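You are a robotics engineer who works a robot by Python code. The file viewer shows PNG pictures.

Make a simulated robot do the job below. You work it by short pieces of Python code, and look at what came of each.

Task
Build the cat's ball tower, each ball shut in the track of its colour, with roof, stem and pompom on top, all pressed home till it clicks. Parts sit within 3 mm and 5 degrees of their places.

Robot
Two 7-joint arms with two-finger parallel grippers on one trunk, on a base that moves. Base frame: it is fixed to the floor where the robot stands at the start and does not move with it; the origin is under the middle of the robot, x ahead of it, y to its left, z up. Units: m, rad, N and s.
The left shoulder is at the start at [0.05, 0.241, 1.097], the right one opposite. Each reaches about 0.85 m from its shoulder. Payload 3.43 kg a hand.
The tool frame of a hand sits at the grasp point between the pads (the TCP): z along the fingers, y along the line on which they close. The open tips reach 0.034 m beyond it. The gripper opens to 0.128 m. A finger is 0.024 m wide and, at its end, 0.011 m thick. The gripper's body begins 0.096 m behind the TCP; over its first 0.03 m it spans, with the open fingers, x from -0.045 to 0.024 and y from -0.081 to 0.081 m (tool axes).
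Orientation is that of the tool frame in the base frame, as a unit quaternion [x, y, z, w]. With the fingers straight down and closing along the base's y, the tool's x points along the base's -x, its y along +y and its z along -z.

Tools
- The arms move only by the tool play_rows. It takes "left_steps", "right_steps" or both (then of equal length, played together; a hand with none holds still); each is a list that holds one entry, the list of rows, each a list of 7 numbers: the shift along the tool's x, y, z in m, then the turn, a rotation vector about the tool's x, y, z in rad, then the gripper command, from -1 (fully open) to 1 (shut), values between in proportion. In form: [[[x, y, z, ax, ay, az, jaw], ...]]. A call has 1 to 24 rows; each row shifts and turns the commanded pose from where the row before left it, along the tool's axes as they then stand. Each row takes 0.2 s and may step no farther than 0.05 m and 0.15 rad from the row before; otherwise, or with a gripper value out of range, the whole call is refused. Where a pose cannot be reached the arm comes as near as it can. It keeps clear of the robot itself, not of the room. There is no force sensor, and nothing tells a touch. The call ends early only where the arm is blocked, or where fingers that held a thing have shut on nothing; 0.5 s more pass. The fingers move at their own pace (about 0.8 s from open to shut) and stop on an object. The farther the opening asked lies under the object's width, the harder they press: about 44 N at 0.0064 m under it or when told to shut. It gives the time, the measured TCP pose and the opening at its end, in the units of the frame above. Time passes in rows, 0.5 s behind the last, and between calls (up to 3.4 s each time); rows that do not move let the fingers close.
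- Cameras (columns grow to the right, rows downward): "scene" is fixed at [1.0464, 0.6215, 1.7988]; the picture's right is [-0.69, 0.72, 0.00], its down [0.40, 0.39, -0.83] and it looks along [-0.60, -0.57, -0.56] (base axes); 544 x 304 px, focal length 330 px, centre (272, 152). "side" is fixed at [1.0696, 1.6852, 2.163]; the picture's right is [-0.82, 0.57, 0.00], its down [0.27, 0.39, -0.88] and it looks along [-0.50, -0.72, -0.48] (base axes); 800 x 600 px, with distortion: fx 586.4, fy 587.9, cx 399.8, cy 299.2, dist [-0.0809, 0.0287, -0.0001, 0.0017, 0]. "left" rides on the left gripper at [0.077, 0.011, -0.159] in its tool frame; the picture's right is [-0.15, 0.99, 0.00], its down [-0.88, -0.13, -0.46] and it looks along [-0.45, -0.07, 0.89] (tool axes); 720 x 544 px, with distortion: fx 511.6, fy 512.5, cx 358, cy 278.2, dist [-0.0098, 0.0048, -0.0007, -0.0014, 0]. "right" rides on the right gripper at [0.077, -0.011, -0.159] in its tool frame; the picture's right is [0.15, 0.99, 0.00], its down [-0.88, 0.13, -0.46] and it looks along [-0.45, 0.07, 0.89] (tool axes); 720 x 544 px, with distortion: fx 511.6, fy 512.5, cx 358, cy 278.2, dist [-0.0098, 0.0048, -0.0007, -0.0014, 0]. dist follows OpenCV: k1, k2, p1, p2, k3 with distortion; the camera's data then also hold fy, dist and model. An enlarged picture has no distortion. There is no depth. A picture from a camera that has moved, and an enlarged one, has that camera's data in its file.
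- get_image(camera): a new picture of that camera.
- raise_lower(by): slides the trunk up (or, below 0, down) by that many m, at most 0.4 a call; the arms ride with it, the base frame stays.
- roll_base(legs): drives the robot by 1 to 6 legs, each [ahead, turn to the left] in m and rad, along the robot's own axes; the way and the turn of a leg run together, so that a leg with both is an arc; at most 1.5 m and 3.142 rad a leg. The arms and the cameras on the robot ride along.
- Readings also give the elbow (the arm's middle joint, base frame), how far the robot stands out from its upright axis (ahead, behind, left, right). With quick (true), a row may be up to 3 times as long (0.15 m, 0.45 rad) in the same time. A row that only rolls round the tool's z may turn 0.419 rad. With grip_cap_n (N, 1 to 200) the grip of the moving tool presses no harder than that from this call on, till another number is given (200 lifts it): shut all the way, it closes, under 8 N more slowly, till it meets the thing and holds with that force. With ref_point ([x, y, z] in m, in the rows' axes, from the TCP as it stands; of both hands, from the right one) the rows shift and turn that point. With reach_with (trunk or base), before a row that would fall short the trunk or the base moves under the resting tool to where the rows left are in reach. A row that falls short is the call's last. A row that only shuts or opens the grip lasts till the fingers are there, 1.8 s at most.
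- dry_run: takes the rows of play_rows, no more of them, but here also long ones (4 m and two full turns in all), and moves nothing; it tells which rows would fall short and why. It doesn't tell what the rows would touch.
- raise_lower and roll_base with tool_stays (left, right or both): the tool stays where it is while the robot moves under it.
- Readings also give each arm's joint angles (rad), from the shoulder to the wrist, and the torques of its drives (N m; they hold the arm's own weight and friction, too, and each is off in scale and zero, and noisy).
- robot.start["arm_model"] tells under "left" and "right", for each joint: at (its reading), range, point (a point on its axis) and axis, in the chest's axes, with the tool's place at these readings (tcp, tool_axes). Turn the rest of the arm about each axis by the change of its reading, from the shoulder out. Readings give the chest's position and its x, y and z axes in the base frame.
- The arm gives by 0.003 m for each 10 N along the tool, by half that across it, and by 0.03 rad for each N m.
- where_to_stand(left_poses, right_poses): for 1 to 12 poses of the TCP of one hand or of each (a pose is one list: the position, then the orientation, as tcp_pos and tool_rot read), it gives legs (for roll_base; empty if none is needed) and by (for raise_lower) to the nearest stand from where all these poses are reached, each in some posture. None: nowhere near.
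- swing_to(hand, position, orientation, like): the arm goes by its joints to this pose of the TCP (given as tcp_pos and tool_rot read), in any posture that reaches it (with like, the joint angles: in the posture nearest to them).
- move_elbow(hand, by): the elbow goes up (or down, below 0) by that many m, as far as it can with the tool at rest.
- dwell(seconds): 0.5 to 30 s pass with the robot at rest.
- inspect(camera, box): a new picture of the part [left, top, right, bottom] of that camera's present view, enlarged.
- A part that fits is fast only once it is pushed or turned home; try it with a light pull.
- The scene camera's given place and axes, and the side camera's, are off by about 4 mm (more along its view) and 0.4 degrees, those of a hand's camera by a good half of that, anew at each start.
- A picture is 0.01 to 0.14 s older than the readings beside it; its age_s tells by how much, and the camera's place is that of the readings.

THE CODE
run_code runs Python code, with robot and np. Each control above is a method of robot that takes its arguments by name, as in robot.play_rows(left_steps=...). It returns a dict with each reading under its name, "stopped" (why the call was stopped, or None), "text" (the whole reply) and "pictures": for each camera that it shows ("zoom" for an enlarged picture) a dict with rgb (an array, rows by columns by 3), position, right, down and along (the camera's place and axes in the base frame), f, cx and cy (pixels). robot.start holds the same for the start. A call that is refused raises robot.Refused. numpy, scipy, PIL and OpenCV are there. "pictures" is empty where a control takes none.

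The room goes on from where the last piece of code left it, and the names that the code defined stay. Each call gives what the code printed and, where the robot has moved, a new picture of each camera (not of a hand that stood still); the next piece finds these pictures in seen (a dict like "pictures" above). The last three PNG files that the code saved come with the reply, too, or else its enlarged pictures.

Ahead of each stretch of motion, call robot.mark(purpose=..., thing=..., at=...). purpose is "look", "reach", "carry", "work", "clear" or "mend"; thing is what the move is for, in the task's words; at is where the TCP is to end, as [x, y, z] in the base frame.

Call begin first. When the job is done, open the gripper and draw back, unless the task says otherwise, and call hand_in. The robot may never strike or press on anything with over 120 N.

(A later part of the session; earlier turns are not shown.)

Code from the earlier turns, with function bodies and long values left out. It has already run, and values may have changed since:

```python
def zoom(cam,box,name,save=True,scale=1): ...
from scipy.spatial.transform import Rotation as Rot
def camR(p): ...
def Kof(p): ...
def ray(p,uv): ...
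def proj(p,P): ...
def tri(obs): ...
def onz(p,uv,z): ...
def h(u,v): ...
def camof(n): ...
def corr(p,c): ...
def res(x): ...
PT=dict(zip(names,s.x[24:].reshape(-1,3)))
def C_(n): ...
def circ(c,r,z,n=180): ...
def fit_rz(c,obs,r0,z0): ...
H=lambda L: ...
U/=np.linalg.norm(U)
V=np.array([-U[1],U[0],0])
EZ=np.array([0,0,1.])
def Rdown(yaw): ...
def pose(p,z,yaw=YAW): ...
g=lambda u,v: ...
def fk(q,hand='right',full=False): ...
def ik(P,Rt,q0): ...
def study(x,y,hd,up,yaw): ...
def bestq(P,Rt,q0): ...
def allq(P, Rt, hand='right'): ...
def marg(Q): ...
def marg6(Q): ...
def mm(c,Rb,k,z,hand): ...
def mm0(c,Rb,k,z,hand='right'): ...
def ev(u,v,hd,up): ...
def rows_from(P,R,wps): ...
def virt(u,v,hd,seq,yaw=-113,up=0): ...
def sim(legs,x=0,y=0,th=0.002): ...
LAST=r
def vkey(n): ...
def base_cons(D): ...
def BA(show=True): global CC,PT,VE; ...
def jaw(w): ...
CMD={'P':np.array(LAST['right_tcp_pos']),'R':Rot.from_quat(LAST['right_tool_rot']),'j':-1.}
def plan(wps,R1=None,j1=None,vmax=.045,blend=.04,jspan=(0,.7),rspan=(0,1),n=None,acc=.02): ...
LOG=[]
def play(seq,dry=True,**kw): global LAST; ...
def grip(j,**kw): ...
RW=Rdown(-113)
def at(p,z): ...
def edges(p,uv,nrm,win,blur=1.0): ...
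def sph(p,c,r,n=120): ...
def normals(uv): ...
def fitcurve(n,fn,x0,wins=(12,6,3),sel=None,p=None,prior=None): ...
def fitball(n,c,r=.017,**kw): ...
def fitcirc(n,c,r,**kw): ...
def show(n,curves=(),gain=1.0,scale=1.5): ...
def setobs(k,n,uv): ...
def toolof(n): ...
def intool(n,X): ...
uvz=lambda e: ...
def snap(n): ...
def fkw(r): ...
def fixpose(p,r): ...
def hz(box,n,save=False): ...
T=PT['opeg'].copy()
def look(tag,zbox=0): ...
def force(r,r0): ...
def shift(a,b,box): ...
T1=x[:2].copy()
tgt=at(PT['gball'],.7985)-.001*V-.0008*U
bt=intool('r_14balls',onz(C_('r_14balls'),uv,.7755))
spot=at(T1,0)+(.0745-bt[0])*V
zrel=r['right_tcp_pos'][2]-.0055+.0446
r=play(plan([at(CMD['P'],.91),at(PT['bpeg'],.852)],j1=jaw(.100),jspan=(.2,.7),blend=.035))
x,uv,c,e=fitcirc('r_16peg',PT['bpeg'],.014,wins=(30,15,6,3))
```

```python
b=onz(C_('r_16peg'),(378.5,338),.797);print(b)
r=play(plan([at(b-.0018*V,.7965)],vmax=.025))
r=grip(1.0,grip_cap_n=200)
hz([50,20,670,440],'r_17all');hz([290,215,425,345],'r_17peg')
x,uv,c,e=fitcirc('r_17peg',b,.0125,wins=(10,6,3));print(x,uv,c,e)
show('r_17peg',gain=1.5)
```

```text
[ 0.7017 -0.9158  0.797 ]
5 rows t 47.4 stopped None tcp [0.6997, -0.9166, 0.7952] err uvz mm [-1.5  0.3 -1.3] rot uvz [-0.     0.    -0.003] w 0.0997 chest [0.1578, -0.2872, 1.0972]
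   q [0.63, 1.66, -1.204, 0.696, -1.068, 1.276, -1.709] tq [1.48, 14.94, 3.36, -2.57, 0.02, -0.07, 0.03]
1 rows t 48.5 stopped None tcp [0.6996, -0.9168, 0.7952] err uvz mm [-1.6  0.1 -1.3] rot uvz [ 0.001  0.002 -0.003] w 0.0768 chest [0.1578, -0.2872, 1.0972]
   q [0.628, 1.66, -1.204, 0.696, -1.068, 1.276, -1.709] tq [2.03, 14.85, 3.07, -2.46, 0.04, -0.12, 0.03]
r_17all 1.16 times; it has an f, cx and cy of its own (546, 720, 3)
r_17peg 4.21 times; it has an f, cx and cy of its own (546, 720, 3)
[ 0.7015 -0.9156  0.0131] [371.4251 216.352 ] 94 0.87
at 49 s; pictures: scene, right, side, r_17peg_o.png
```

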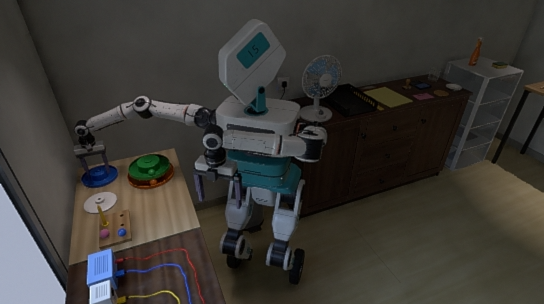

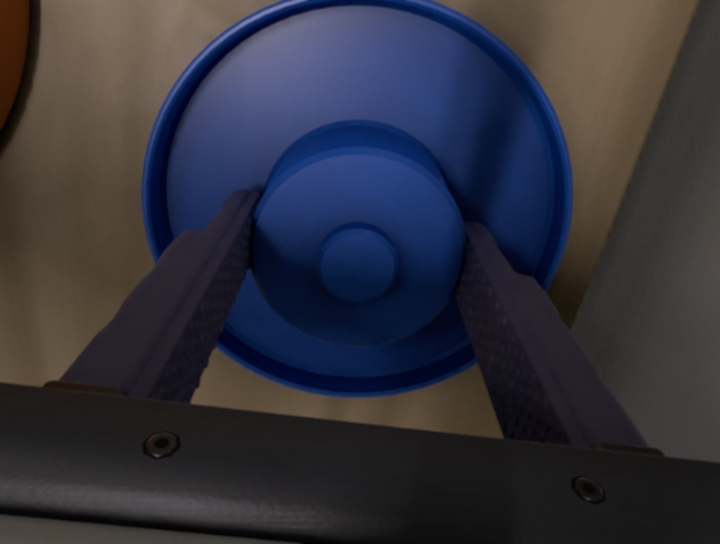

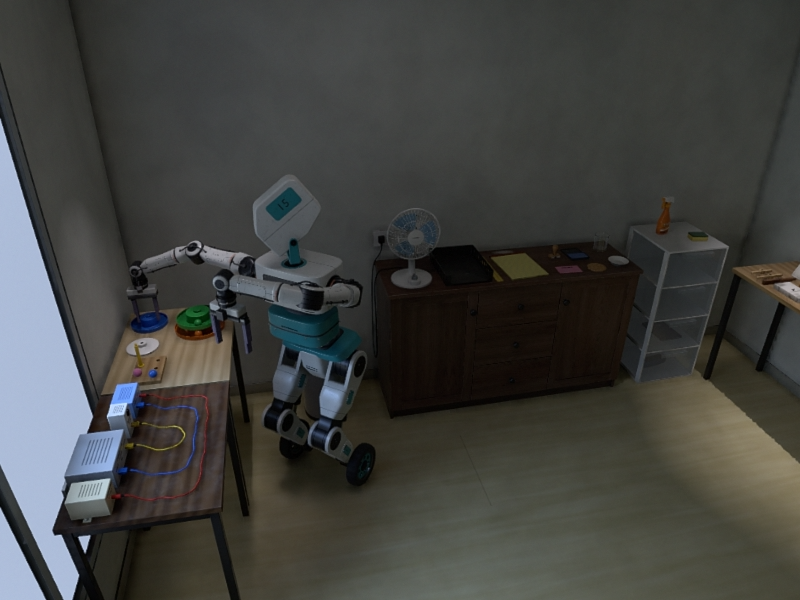

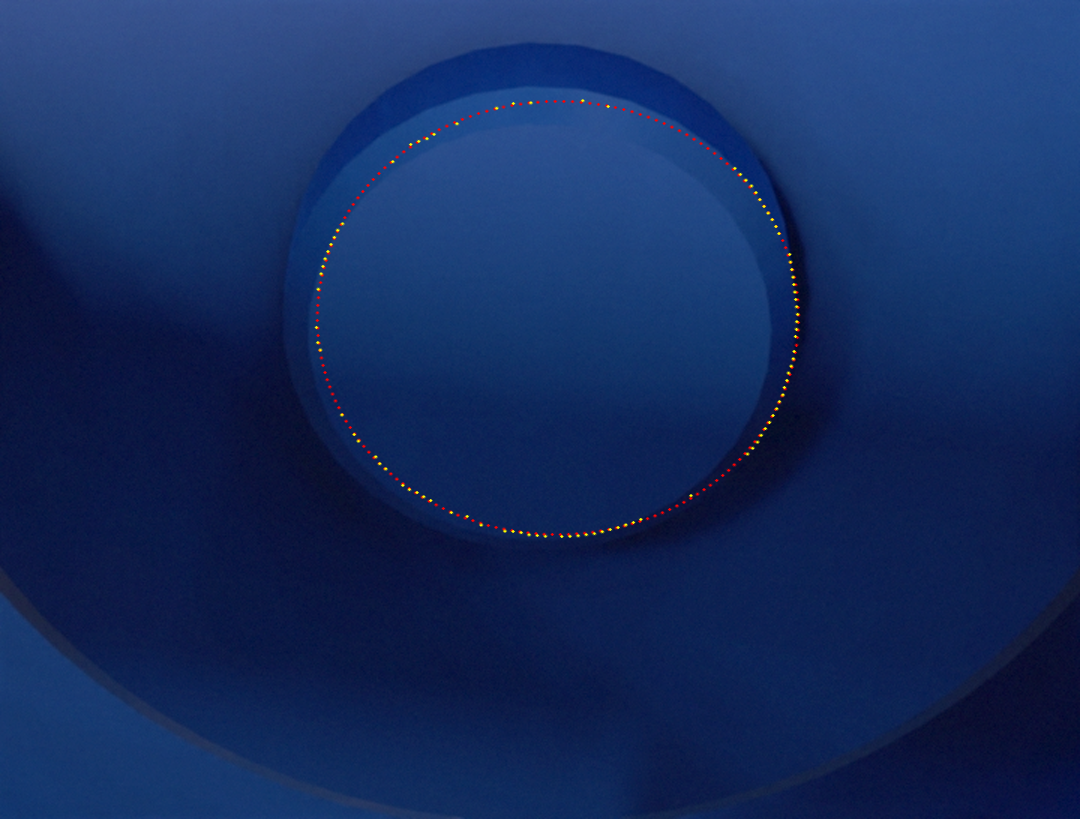

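```python
bt=intool('r_17peg',onz(C_('r_17peg'),(359.5,223.5),.797));print(bt)
T1=(at(T1,0)-.00055*V)[:2]
tg=at(T1,0)-bt[0]*V-bt[1]*U
robot.mark(purpose="carry", thing="blue track", at=at(tg,.8845).tolist())
r=play(plan([at(CMD['P'],.92),at(tg,.905)],R1=Rot.from_rotvec(-.004*U)*RW,blend=.05,vmax=.04))
hz(None,'r_18full')
P,R=toolof('r_18full');x=P+R@bt;T=at(T1,.8417);print(x,uvz(x-T))
cs=[circ(x,.0847,x[2]-.033,120),circ(T,.0996,T[2]-.033,120),circ(T,.1146,T[2]-.0776,120)]
show('r_18full',cs,gain=1.3)
zoom("side",[168,290,233,350],"sd_18",save=False);show('sd_18',cs)
zoom("scene",[115,135,190,191],"sc_18",save=False);show('sc_18',cs,scale=2)
```

```text
[ 0.0012  0.0005 -0.0016]
11 rows t 51.2 stopped None tcp [0.5051, -0.749, 0.9035] err uvz mm [-1.4  0.4 -1.5] rot uvz [ 0.004 -0.    -0.002] w 0.0768 chest [0.1596, -0.2871, 1.0957]
   q [0.988, 2.559, -1.365, 2.115, -1.213, 1.216, -1.141] tq [-4.06, 5.72, 5.09, -2.23, -0.08, 0.09, 0.07]
[ 0.5061 -0.7483  0.9049] [-1.2  0.3 63.2]
sd_18 9.92 times; it has an f, cx and cy of its own (602, 800, 3)
sc_18 5.43 times; it has an f, cx and cy of its own (304, 544, 3)
at 51 s; pictures: scene, right, side, r_18full_o.png, sd_18_o.png, sc_18_o.png
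```

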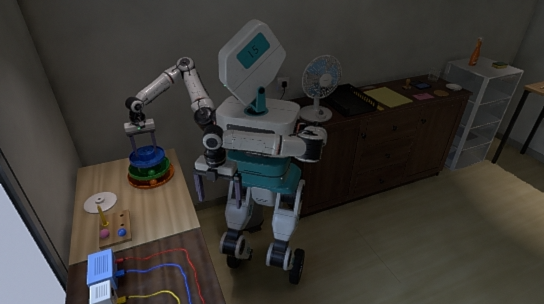

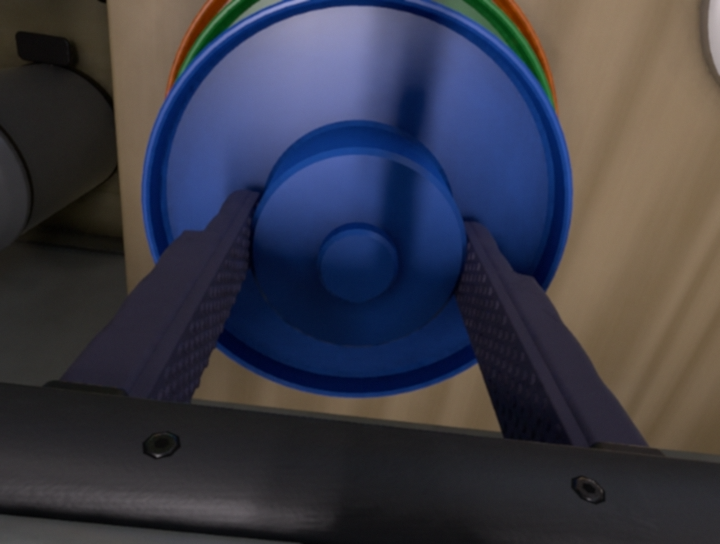

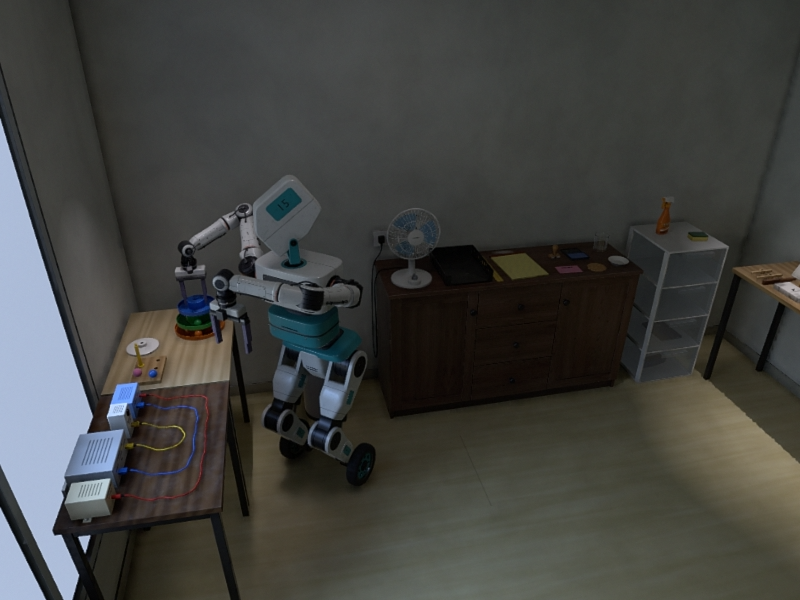

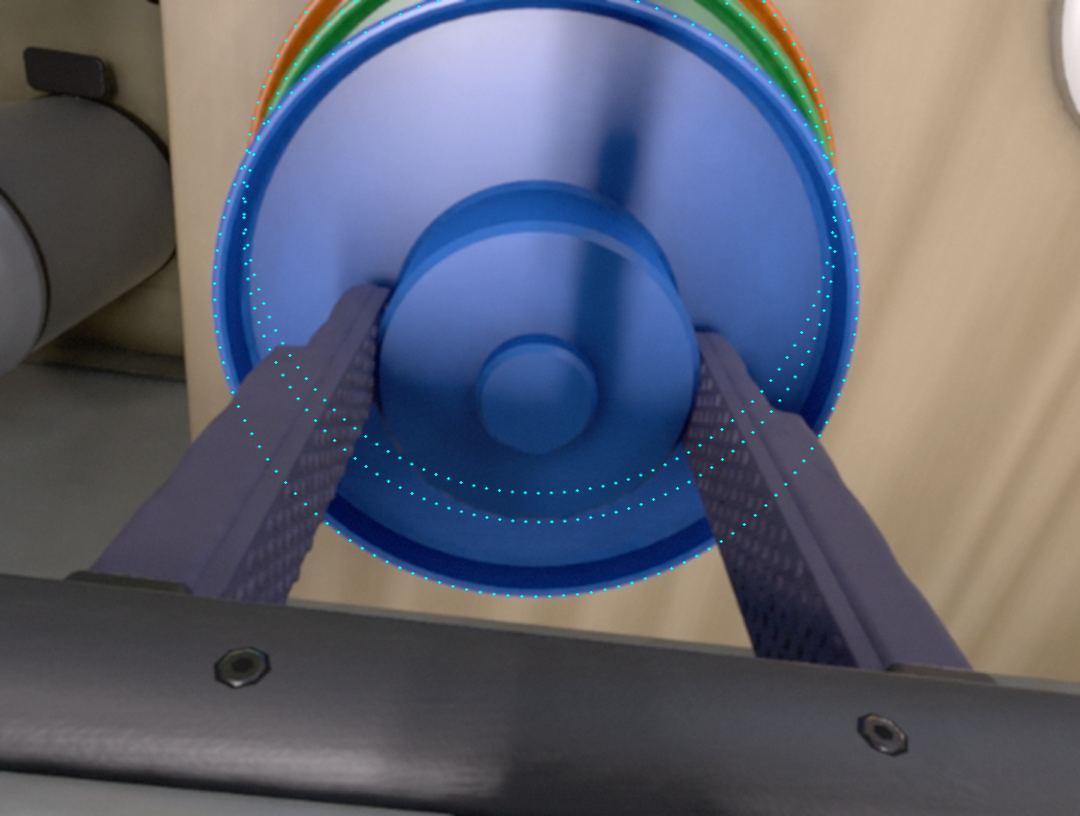

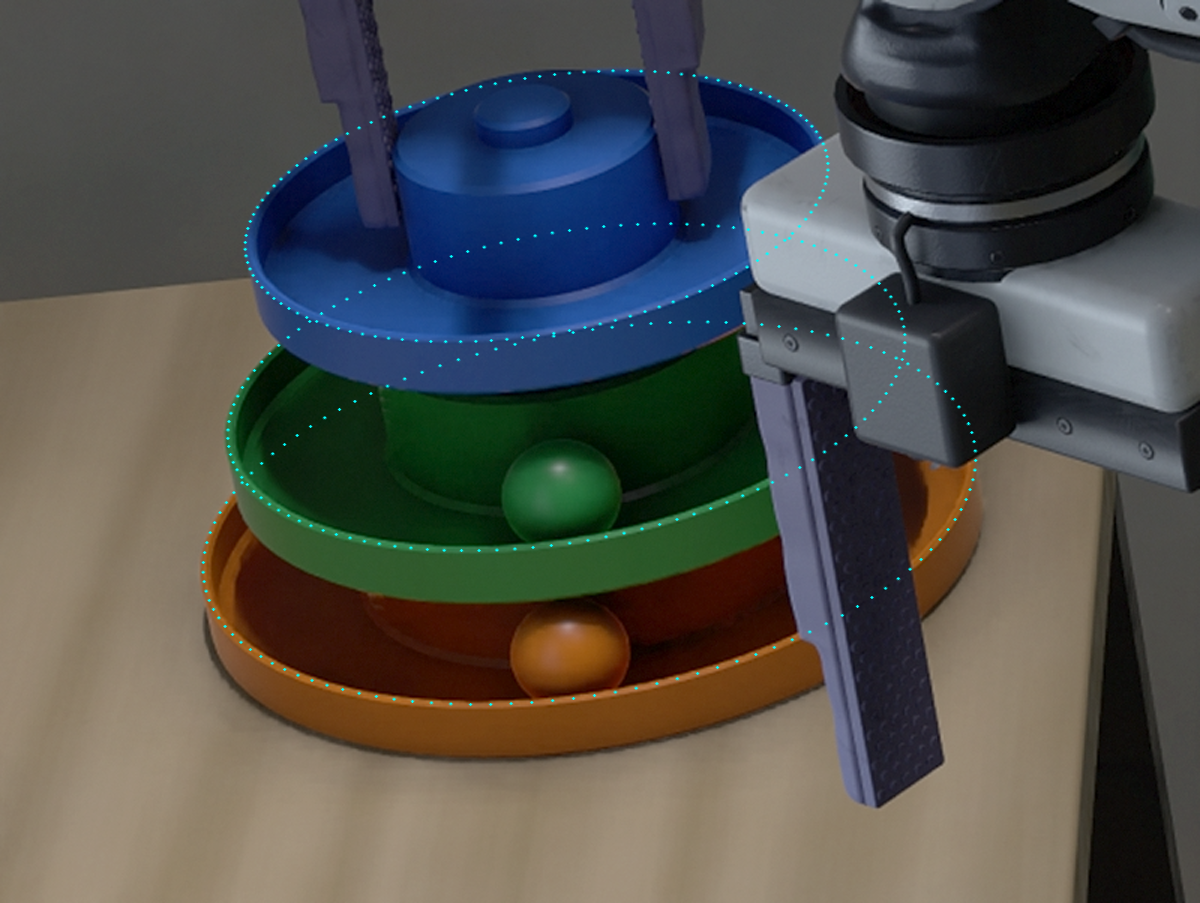

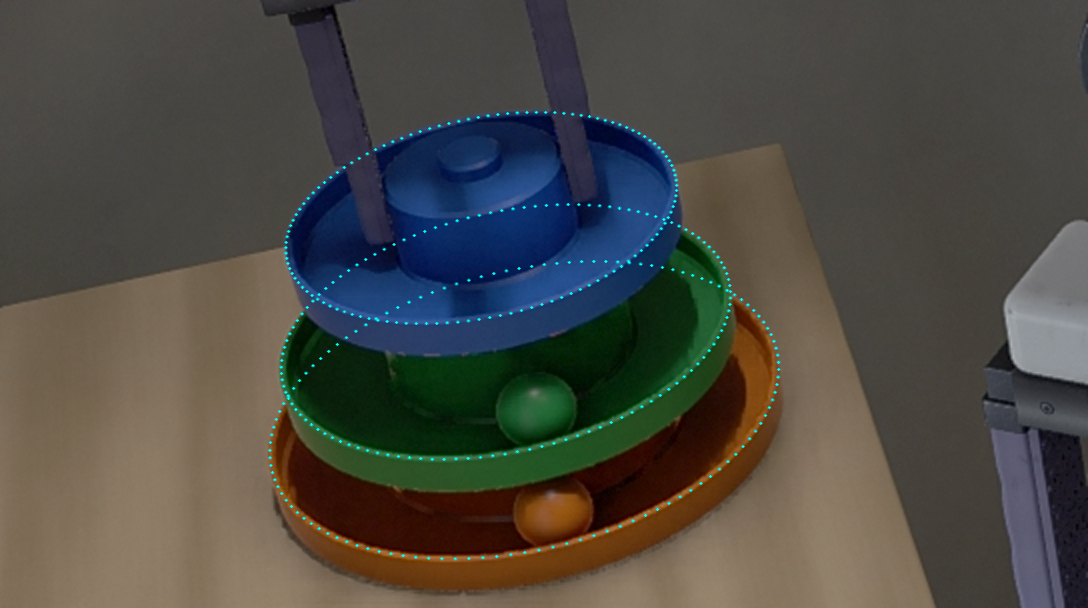

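```python
r0=play(plan([at(CMD['P']+.0008*U-.0009*V,.8855)],vmax=.007))
assert r0['right_tcp_pos'][2]<.887
robot.mark(purpose="work", thing="blue track (press home)", at=at(CMD['P'],.884).tolist())
r=play(plan([at(CMD['P'],.8725)],vmax=.005));print('force on hand',force(r,r0));zs=r['right_tcp_pos'][2]
look('19',5)
robot.mark(purpose="work", thing="blue track (light pull to check)", at=at(CMD['P'],zs+.005).tolist())
r=play(plan([at(CMD['P'],zs+.0062)],vmax=.007));print('force on hand',force(r,r0))
look('20',5)
print('orange',shift('sd_19','sd_20',(135,400,300,495)),'green',shift('sd_19','sd_20',(150,290,300,390)),'blue',shift('sd_19','sd_20',(300,80,410,150)))
```

```text
5 rows t 52.4 stopped None tcp [0.5041, -0.749, 0.8921] err uvz mm [-3.1  1.   6.6] rot uvz [ 0.007 -0.009 -0.002] w 0.0768 chest [0.1581, -0.2868, 1.0974]
   q [0.993, 2.55, -1.405, 2.122, -1.239, 1.178, -1.136] tq [-4.75, 3.0, 0.79, -1.32, -0.78, -0.33, -0.01]
Traceback (most recent call last):
  File "code42", line 3, in <module>
    assert r0['right_tcp_pos'][2]<.887
           ^^^^^^^^^^^^^^^^^^^^^^^^^^^
AssertionError
at 52 s; pictures: scene, right, side
```

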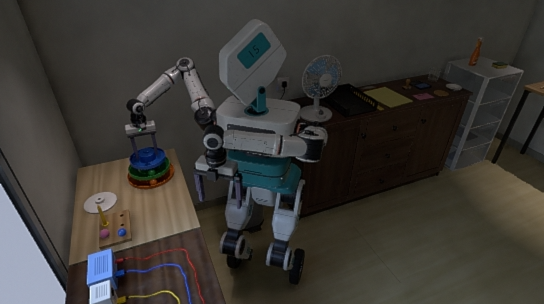

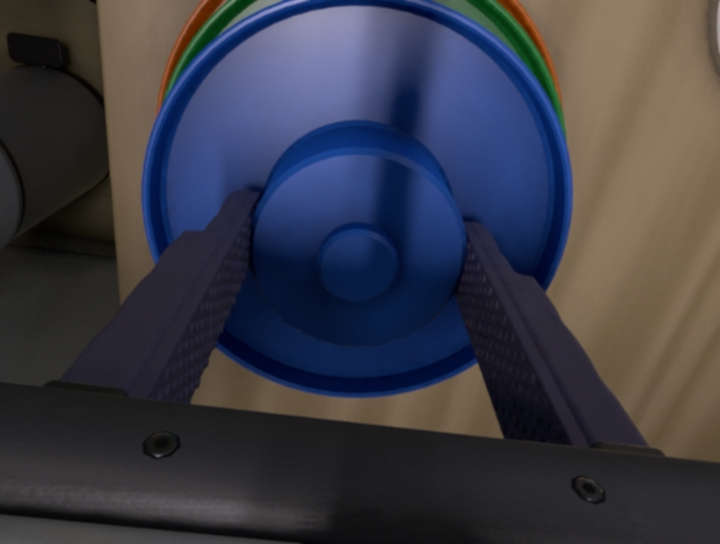

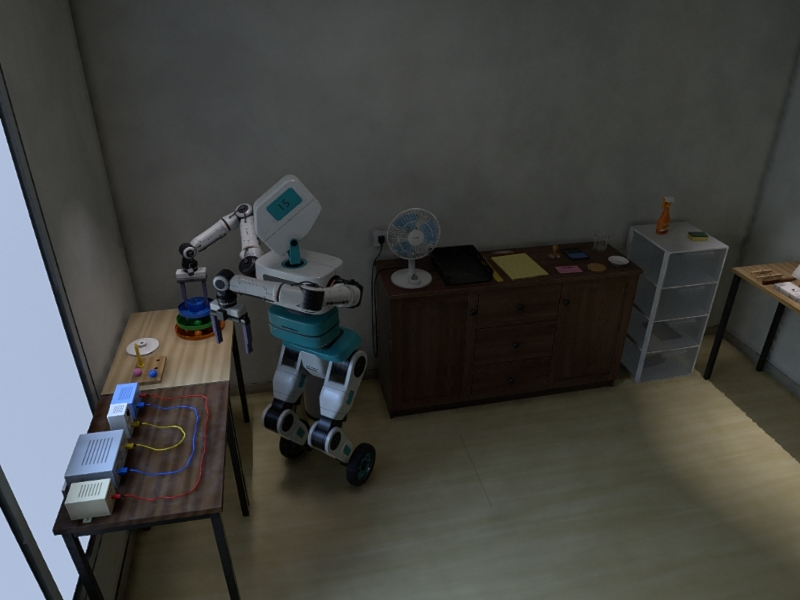

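```python
print(force(LAST,LOG[-2][1]))
hz(None,'r_19full');hz([130,0,590,200],'r_19top')
P,R=toolof('r_19full');x=P+R@bt;xb=P+R@(bt+[0,0,.0526]);print(uvz(x-T),uvz(xb-T))
xm=P+R@(bt+[0,0,.033])
zoom("side",[168,290,233,350],"sd_19",save=False);zoom("scene",[115,135,190,191],"sc_19",save=False)
print('tower moved?',shift('sd_18','sd_19',(135,400,300,495)),shift('sd_18','sd_19',(150,290,300,390)),'blue',shift('sd_18','sd_19',(300,45,410,125)))
for n in ('sd_18','sc_18'): print(n,[(proj(C_(n),x+.001*d)-proj(C_(n),x))[0] for d in (U,V,EZ)])
print(shift('sc_18','sc_19',(205,62,265,105)))
cs=[circ(xm,.0847,xm[2],120),circ(T,.0996,T[2]-.033,120),circ(T,.1146,T[2]-.0776,120)]
show('r_19top',cs,gain=1.3);show('sd_19',cs);show('sc_19',cs,scale=2)
```

```text
[-2.8  1.9 19. ]
r_19top 1.56 times; it has an f, cx and cy of its own (546, 720, 3)
[-2.4 -0.  52.1] [-1.9  0.2 -0.5]
sd_19 9.92 times; it has an f, cx and cy of its own (602, 800, 3)
sc_19 5.43 times; it has an f, cx and cy of its own (304, 544, 3)
tower moved? (-0.0, 0.0, 1.0) (0.1, 0.1, 0.99) blue (7.0, 20.0, 0.99)
sd_18 [array([-2.2932,  0.223 ]), array([-0.1993,  1.0323]), array([-0.3717, -1.9297])]
sc_18 [array([-1.1556,  0.2402]), array([0.118 , 0.5687]), array([-0.2311, -0.9188])]
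(4.3, 9.2, 0.98)
at 52 s; pictures: r_19top_o.png, sd_19_o.png, sc_19_o.png
```

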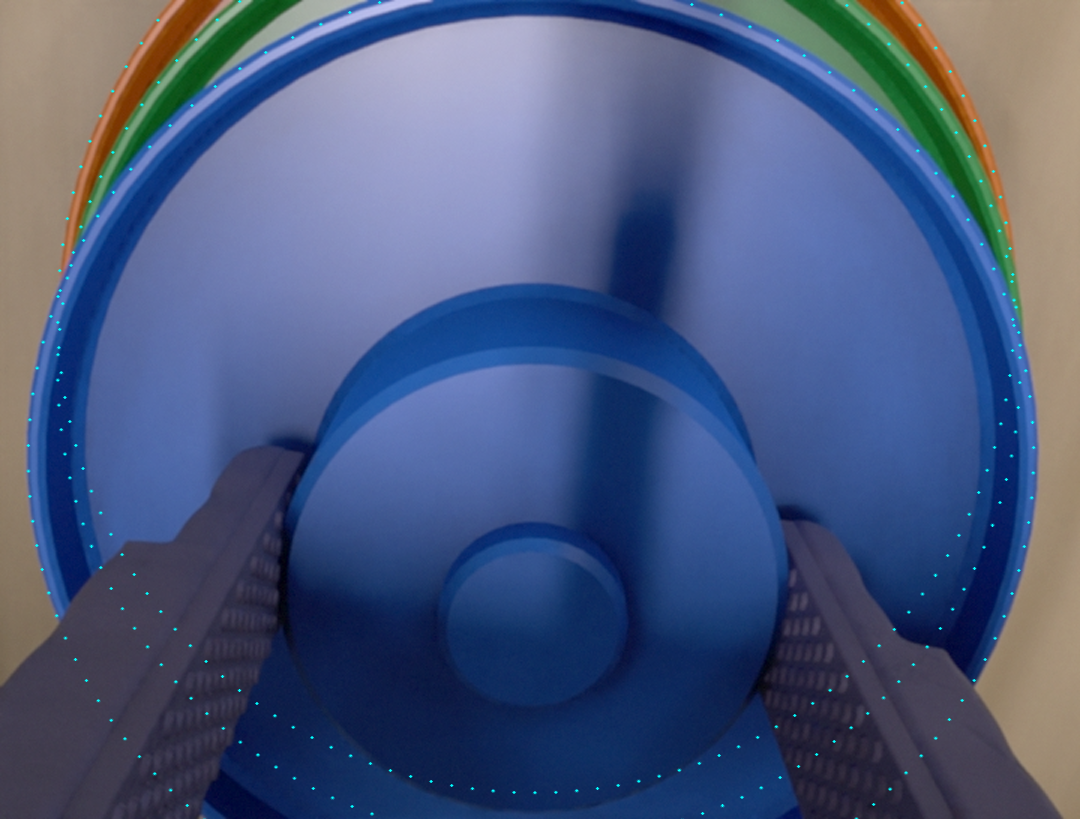

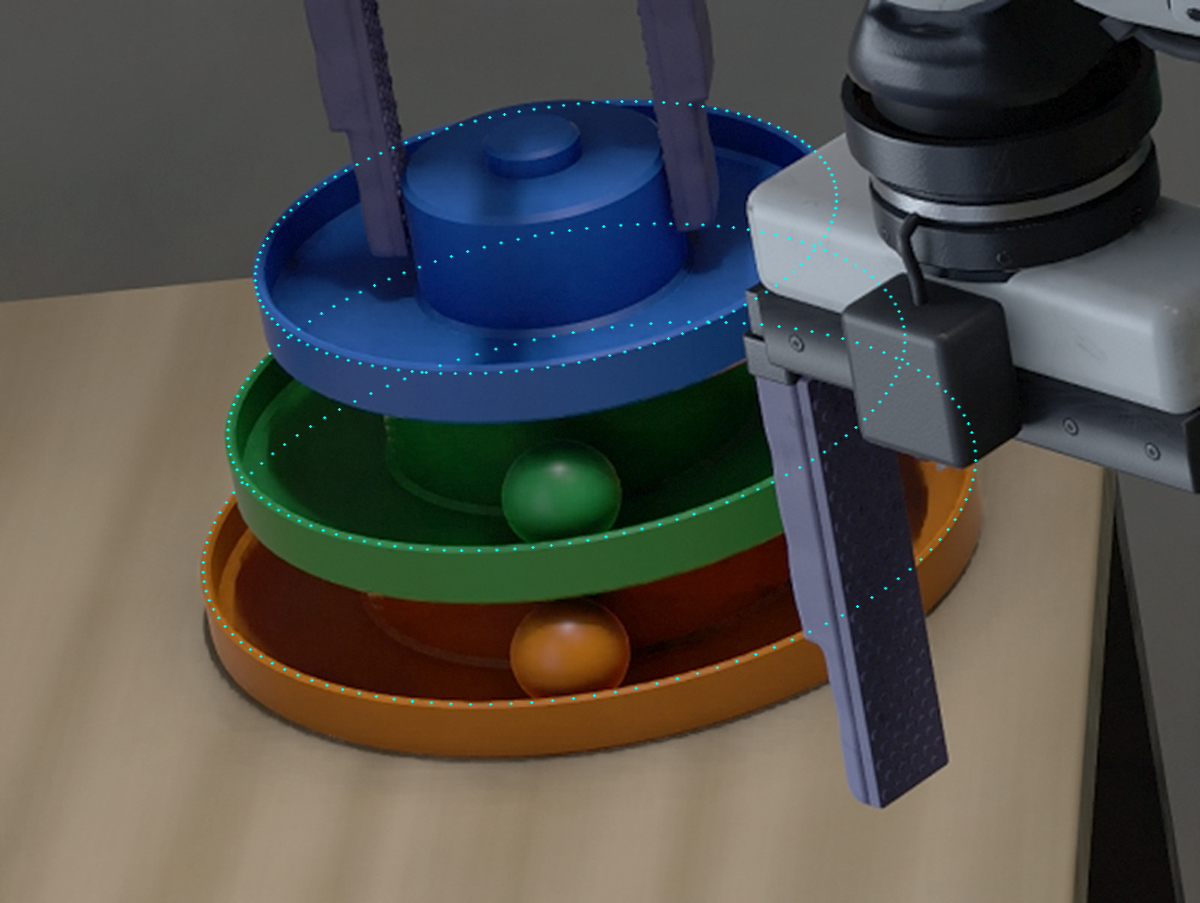

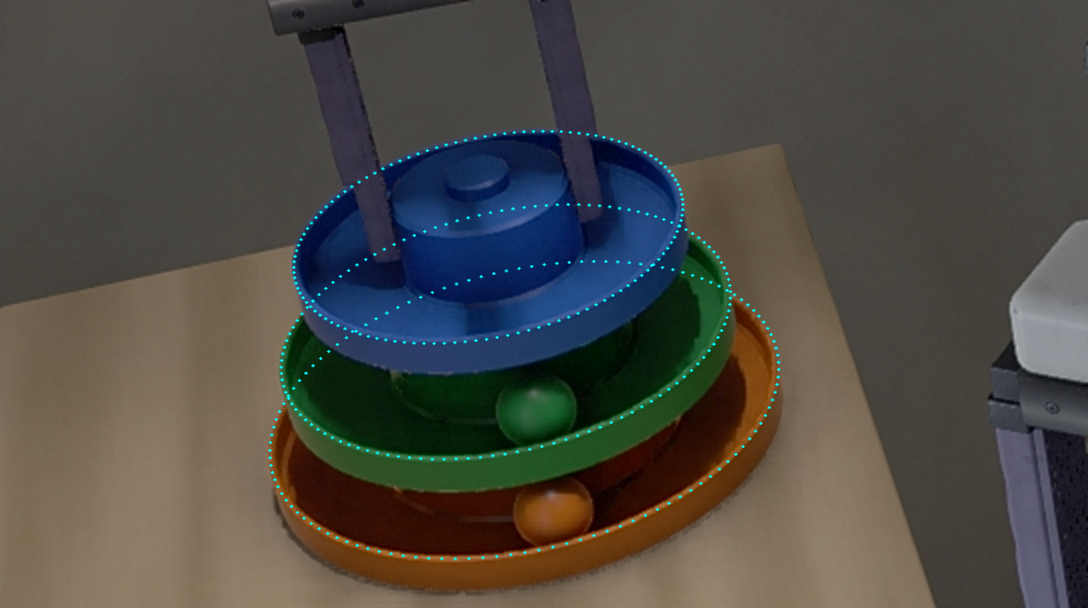

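```python
robot.mark(purpose="mend", thing="blue track (centre it on the peg)", at=at(CMD['P']+.0014*U,.8855).tolist())
P0=CMD['P'].copy()
r=play([(at(P0+.0003*U,.8895),CMD['R'],1.),(at(P0+.001*U-.0002*V,.8908),CMD['R'],1.),(at(P0+.0014*U-.0003*V,.8905),CMD['R'],1.)])
hz(None,'r_20full');P,R=toolof('r_20full');print(uvz(P+R@(bt+[0,0,.0526])-T),force(LAST,LOG[-3][1]))
```

```text
3 rows t 53.6 stopped None tcp [0.5059, -0.7508, 0.8893] err uvz mm [-2.1  0.3 -1.2] rot uvz [ 0.007  0.001 -0.004] w 0.0768 chest [0.1597, -0.2877, 1.0953]
   q [0.988, 2.539, -1.403, 2.115, -1.237, 1.182, -1.133] tq [-5.05, 6.74, 5.38, -1.77, -0.24, 0.21, 0.07]
[-0.4 -0.7 -3.1] [ 0.9  0.5 -1.9]
at 54 s; pictures: scene, side
```

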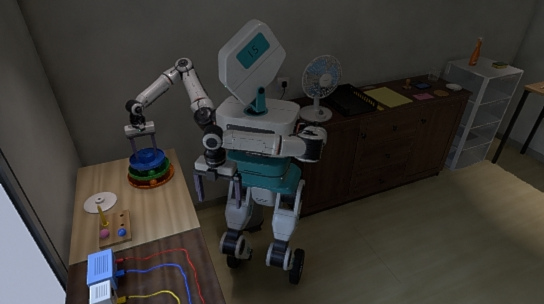

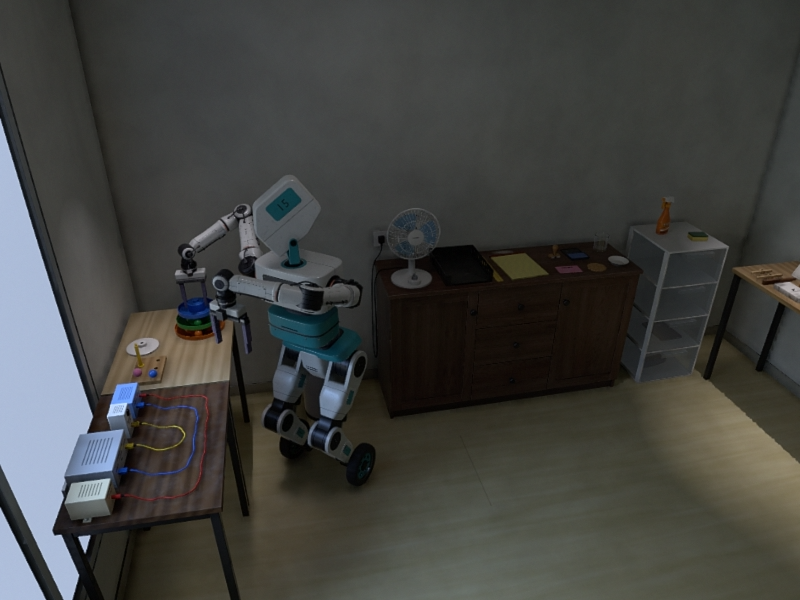

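```python
r0=LAST
robot.mark(purpose="work", thing="blue track (press home)", at=at(CMD['P'],.884).tolist())
r=play(plan([at(CMD['P'],.8725)],vmax=.006));print('force on hand',force(r,r0));zs=r['right_tcp_pos'][2]
look('21',5)
assert zs<.886
robot.mark(purpose="work", thing="blue track (light pull to check)", at=at(CMD['P'],zs+.005).tolist())
r=play(plan([at(CMD['P'],zs+.0068)],vmax=.007));print('force on hand',force(r,r0))
look('22',5)
print('orange',shift('sd_21','sd_22',(135,400,300,495)),'green',shift('sd_21','sd_22',(150,290,300,390)),'blue',shift('sd_21','sd_22',(300,80,410,150)))
```

```text
5 rows t 54.8 stopped None tcp [0.5077, -0.7508, 0.8845] err uvz mm [-0.5  1.  12. ] rot uvz [ 0.004 -0.    -0.004] w 0.0768 chest [0.1572, -0.2854, 1.0959]
   q [0.984, 2.524, -1.422, 2.108, -1.25, 1.162, -1.129] tq [-5.94, 0.75, -3.15, -0.25, -0.83, -0.01, -0.05]
force on hand [-2.6  2.5 34.8]
sd_21 9.92 times; it has an f, cx and cy of its own (602, 800, 3)
sc_21 5.43 times; it has an f, cx and cy of its own (304, 544, 3)
5 rows t 56.3 stopped None tcp [0.5085, -0.751, 0.8897] err uvz mm [ 0.3  1.1 -1.6] rot uvz [ 0.001  0.002 -0.004] w 0.0768 chest [0.1596, -0.2888, 1.0969]
   q [0.979, 2.536, -1.4, 2.114, -1.236, 1.178, -1.131] tq [-4.38, 6.77, 6.8, -2.0, -0.12, -0.07, 0.04]
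force on hand [-1.  -1.3 -3.8]
sd_22 9.92 times; it has an f, cx and cy of its own (602, 800, 3)
sc_22 5.43 times; it has an f, cx and cy of its own (304, 544, 3)
orange (-3.3, -9.0, 0.94) green (-2.3, -9.2, 0.99) blue (-2.5, -9.8, 0.99)
at 56 s; pictures: scene, side, sc_21.png, sd_22.png, sc_22.png
```

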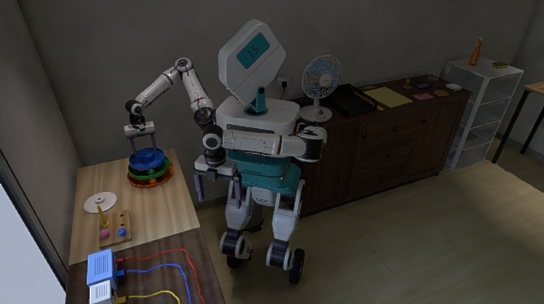

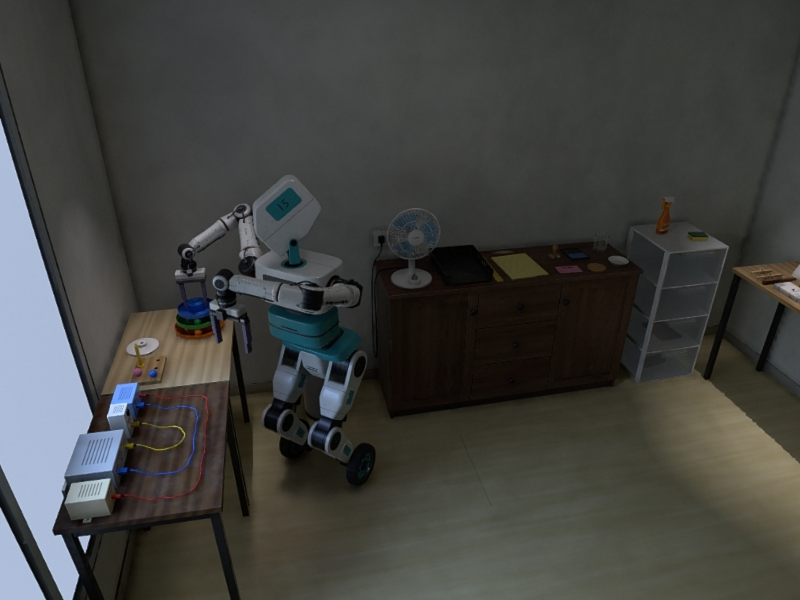

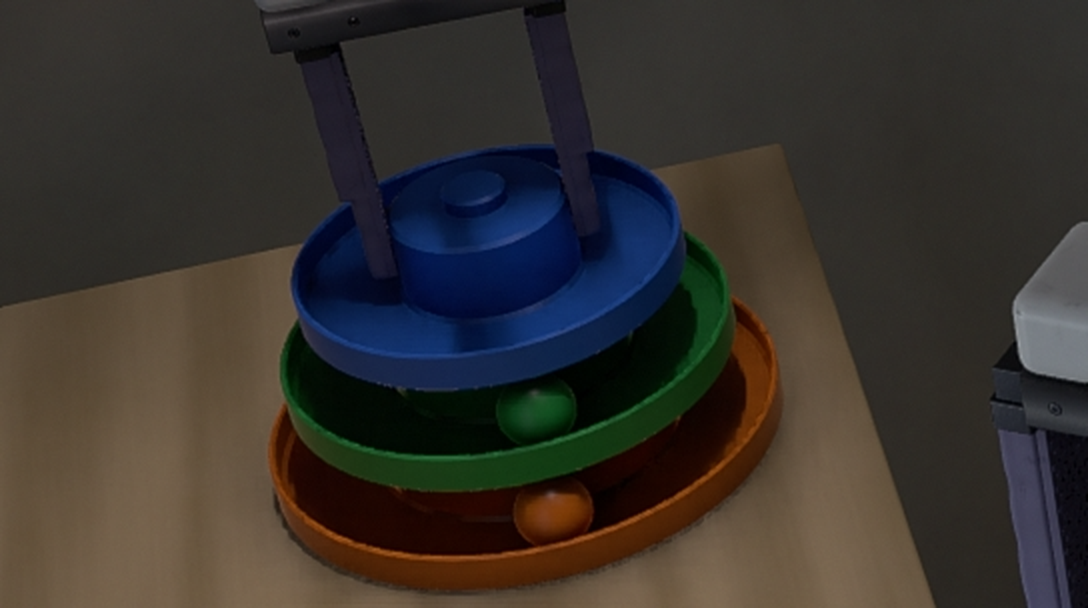

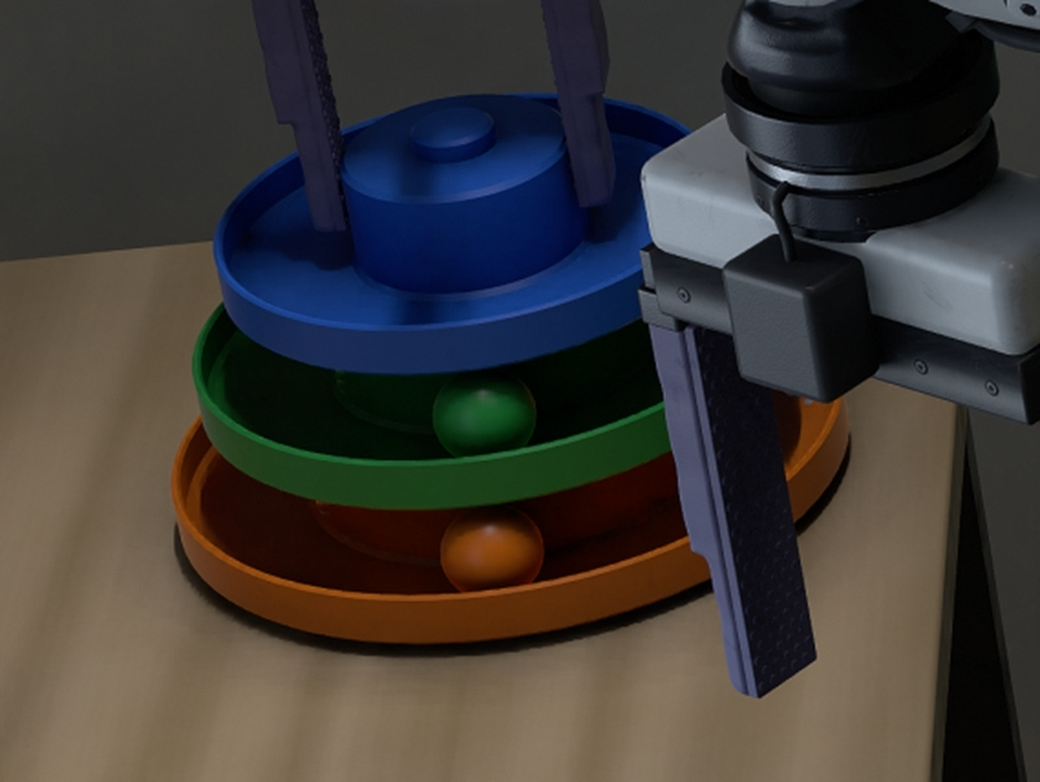

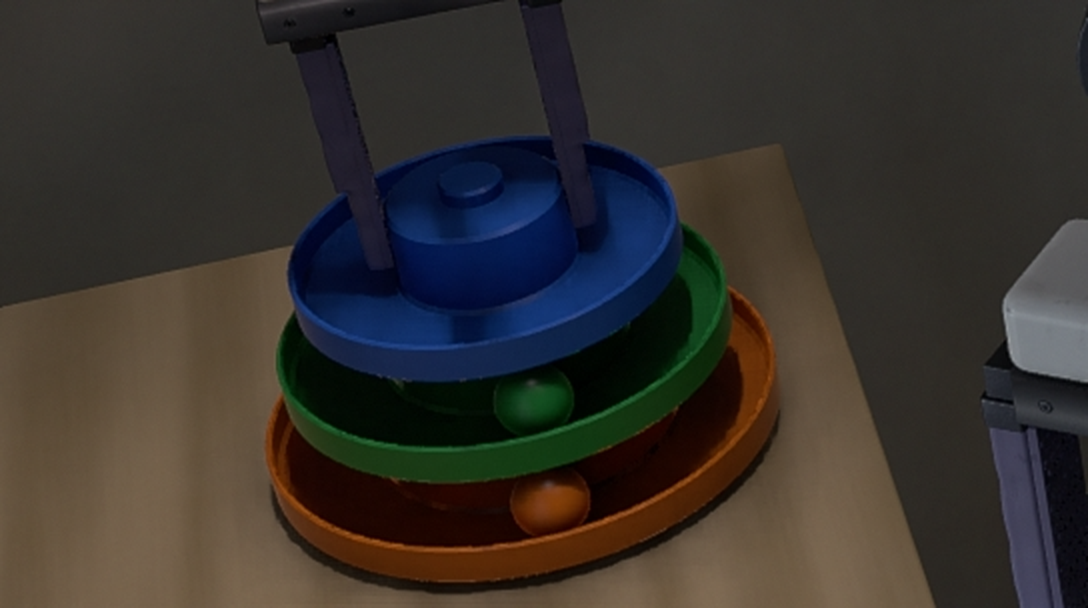

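```python
robot.mark(purpose="clear", thing="blue track", at=at(CMD['P'],.935).tolist())
r=play(plan([at(CMD['P'],.8846)],vmax=.007))
grip(jaw(.098))
hz(None,'r_23full');hz([290,215,425,345],'r_23peg')
P,R=toolof('r_23full');T2=(P+R@bt)[:2];print(T2,shift('r_17peg','r_23peg',(170,26,560,390)))
tgt=at(PT['bball'],.799)-.0008*U
robot.mark(purpose="reach", thing="blue ball", at=tgt.tolist())
r=play(plan([at(CMD['P'],.957),at(tgt,.89),tgt],R1=RW,j1=jaw(.056),jspan=(.2,.55),rspan=(.2,.6),blend=.035))
hz([230,10,650,420],'r_24balls')
x,uv,c,e=fitball('r_24balls',PT['bball'],.0168,wins=(10,5,3));print(x,c,e,intool('r_24balls',onz(C_('r_24balls'),uv,.7755)))
```

```text
3 rows t 57.2 stopped None tcp [0.5083, -0.7515, 0.8849] err uvz mm [0.4 0.6 0.3] rot uvz [ 0.004 -0.    -0.004] w 0.0768 chest [0.1593, -0.2885, 1.0971]
   q [0.979, 2.529, -1.415, 2.115, -1.246, 1.162, -1.127] tq [-4.42, 4.6, 4.63, -1.51, 0.24, 0.09, 0.0]
1 rows t 58.0 stopped None tcp [0.5072, -0.7494, 0.8832] err uvz mm [-1.5  2.1 -1.4] rot uvz [ 0.004 -0.    -0.004] w 0.0975 chest [0.1593, -0.2884, 1.097]
   q [0.979, 2.531, -1.419, 2.119, -1.248, 1.161, -1.126] tq [-3.46, 6.27, 5.19, -1.91, -0.04, -0.01, -0.01]
r_23peg 4.21 times; it has an f, cx and cy of its own (546, 720, 3)
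[ 0.5081 -0.7486] (12.2, 13.0, 0.75)
15 rows t 61.4 stopped None tcp [0.8002, -0.4486, 0.7985] err uvz mm [ 0.1  3.2 -0.5] rot uvz [ 0.002 -0.001 -0.004] w 0.057 chest [0.1594, -0.2884, 1.0972]
   q [0.977, 1.044, -0.901, 1.422, -1.876, 1.662, -0.414] tq [10.38, 5.49, 6.23, 2.08, 0.01, -0.08, 0.07]
r_24balls 1.33 times; it has an f, cx and cy of its own (546, 720, 3)
[ 0.8006 -0.4509  0.7766] 114 0.62 [-0.0025  0.0016  0.0229]
at 61 s; pictures: scene, right, side, 171_zoom.png, 174_zoom.png
```

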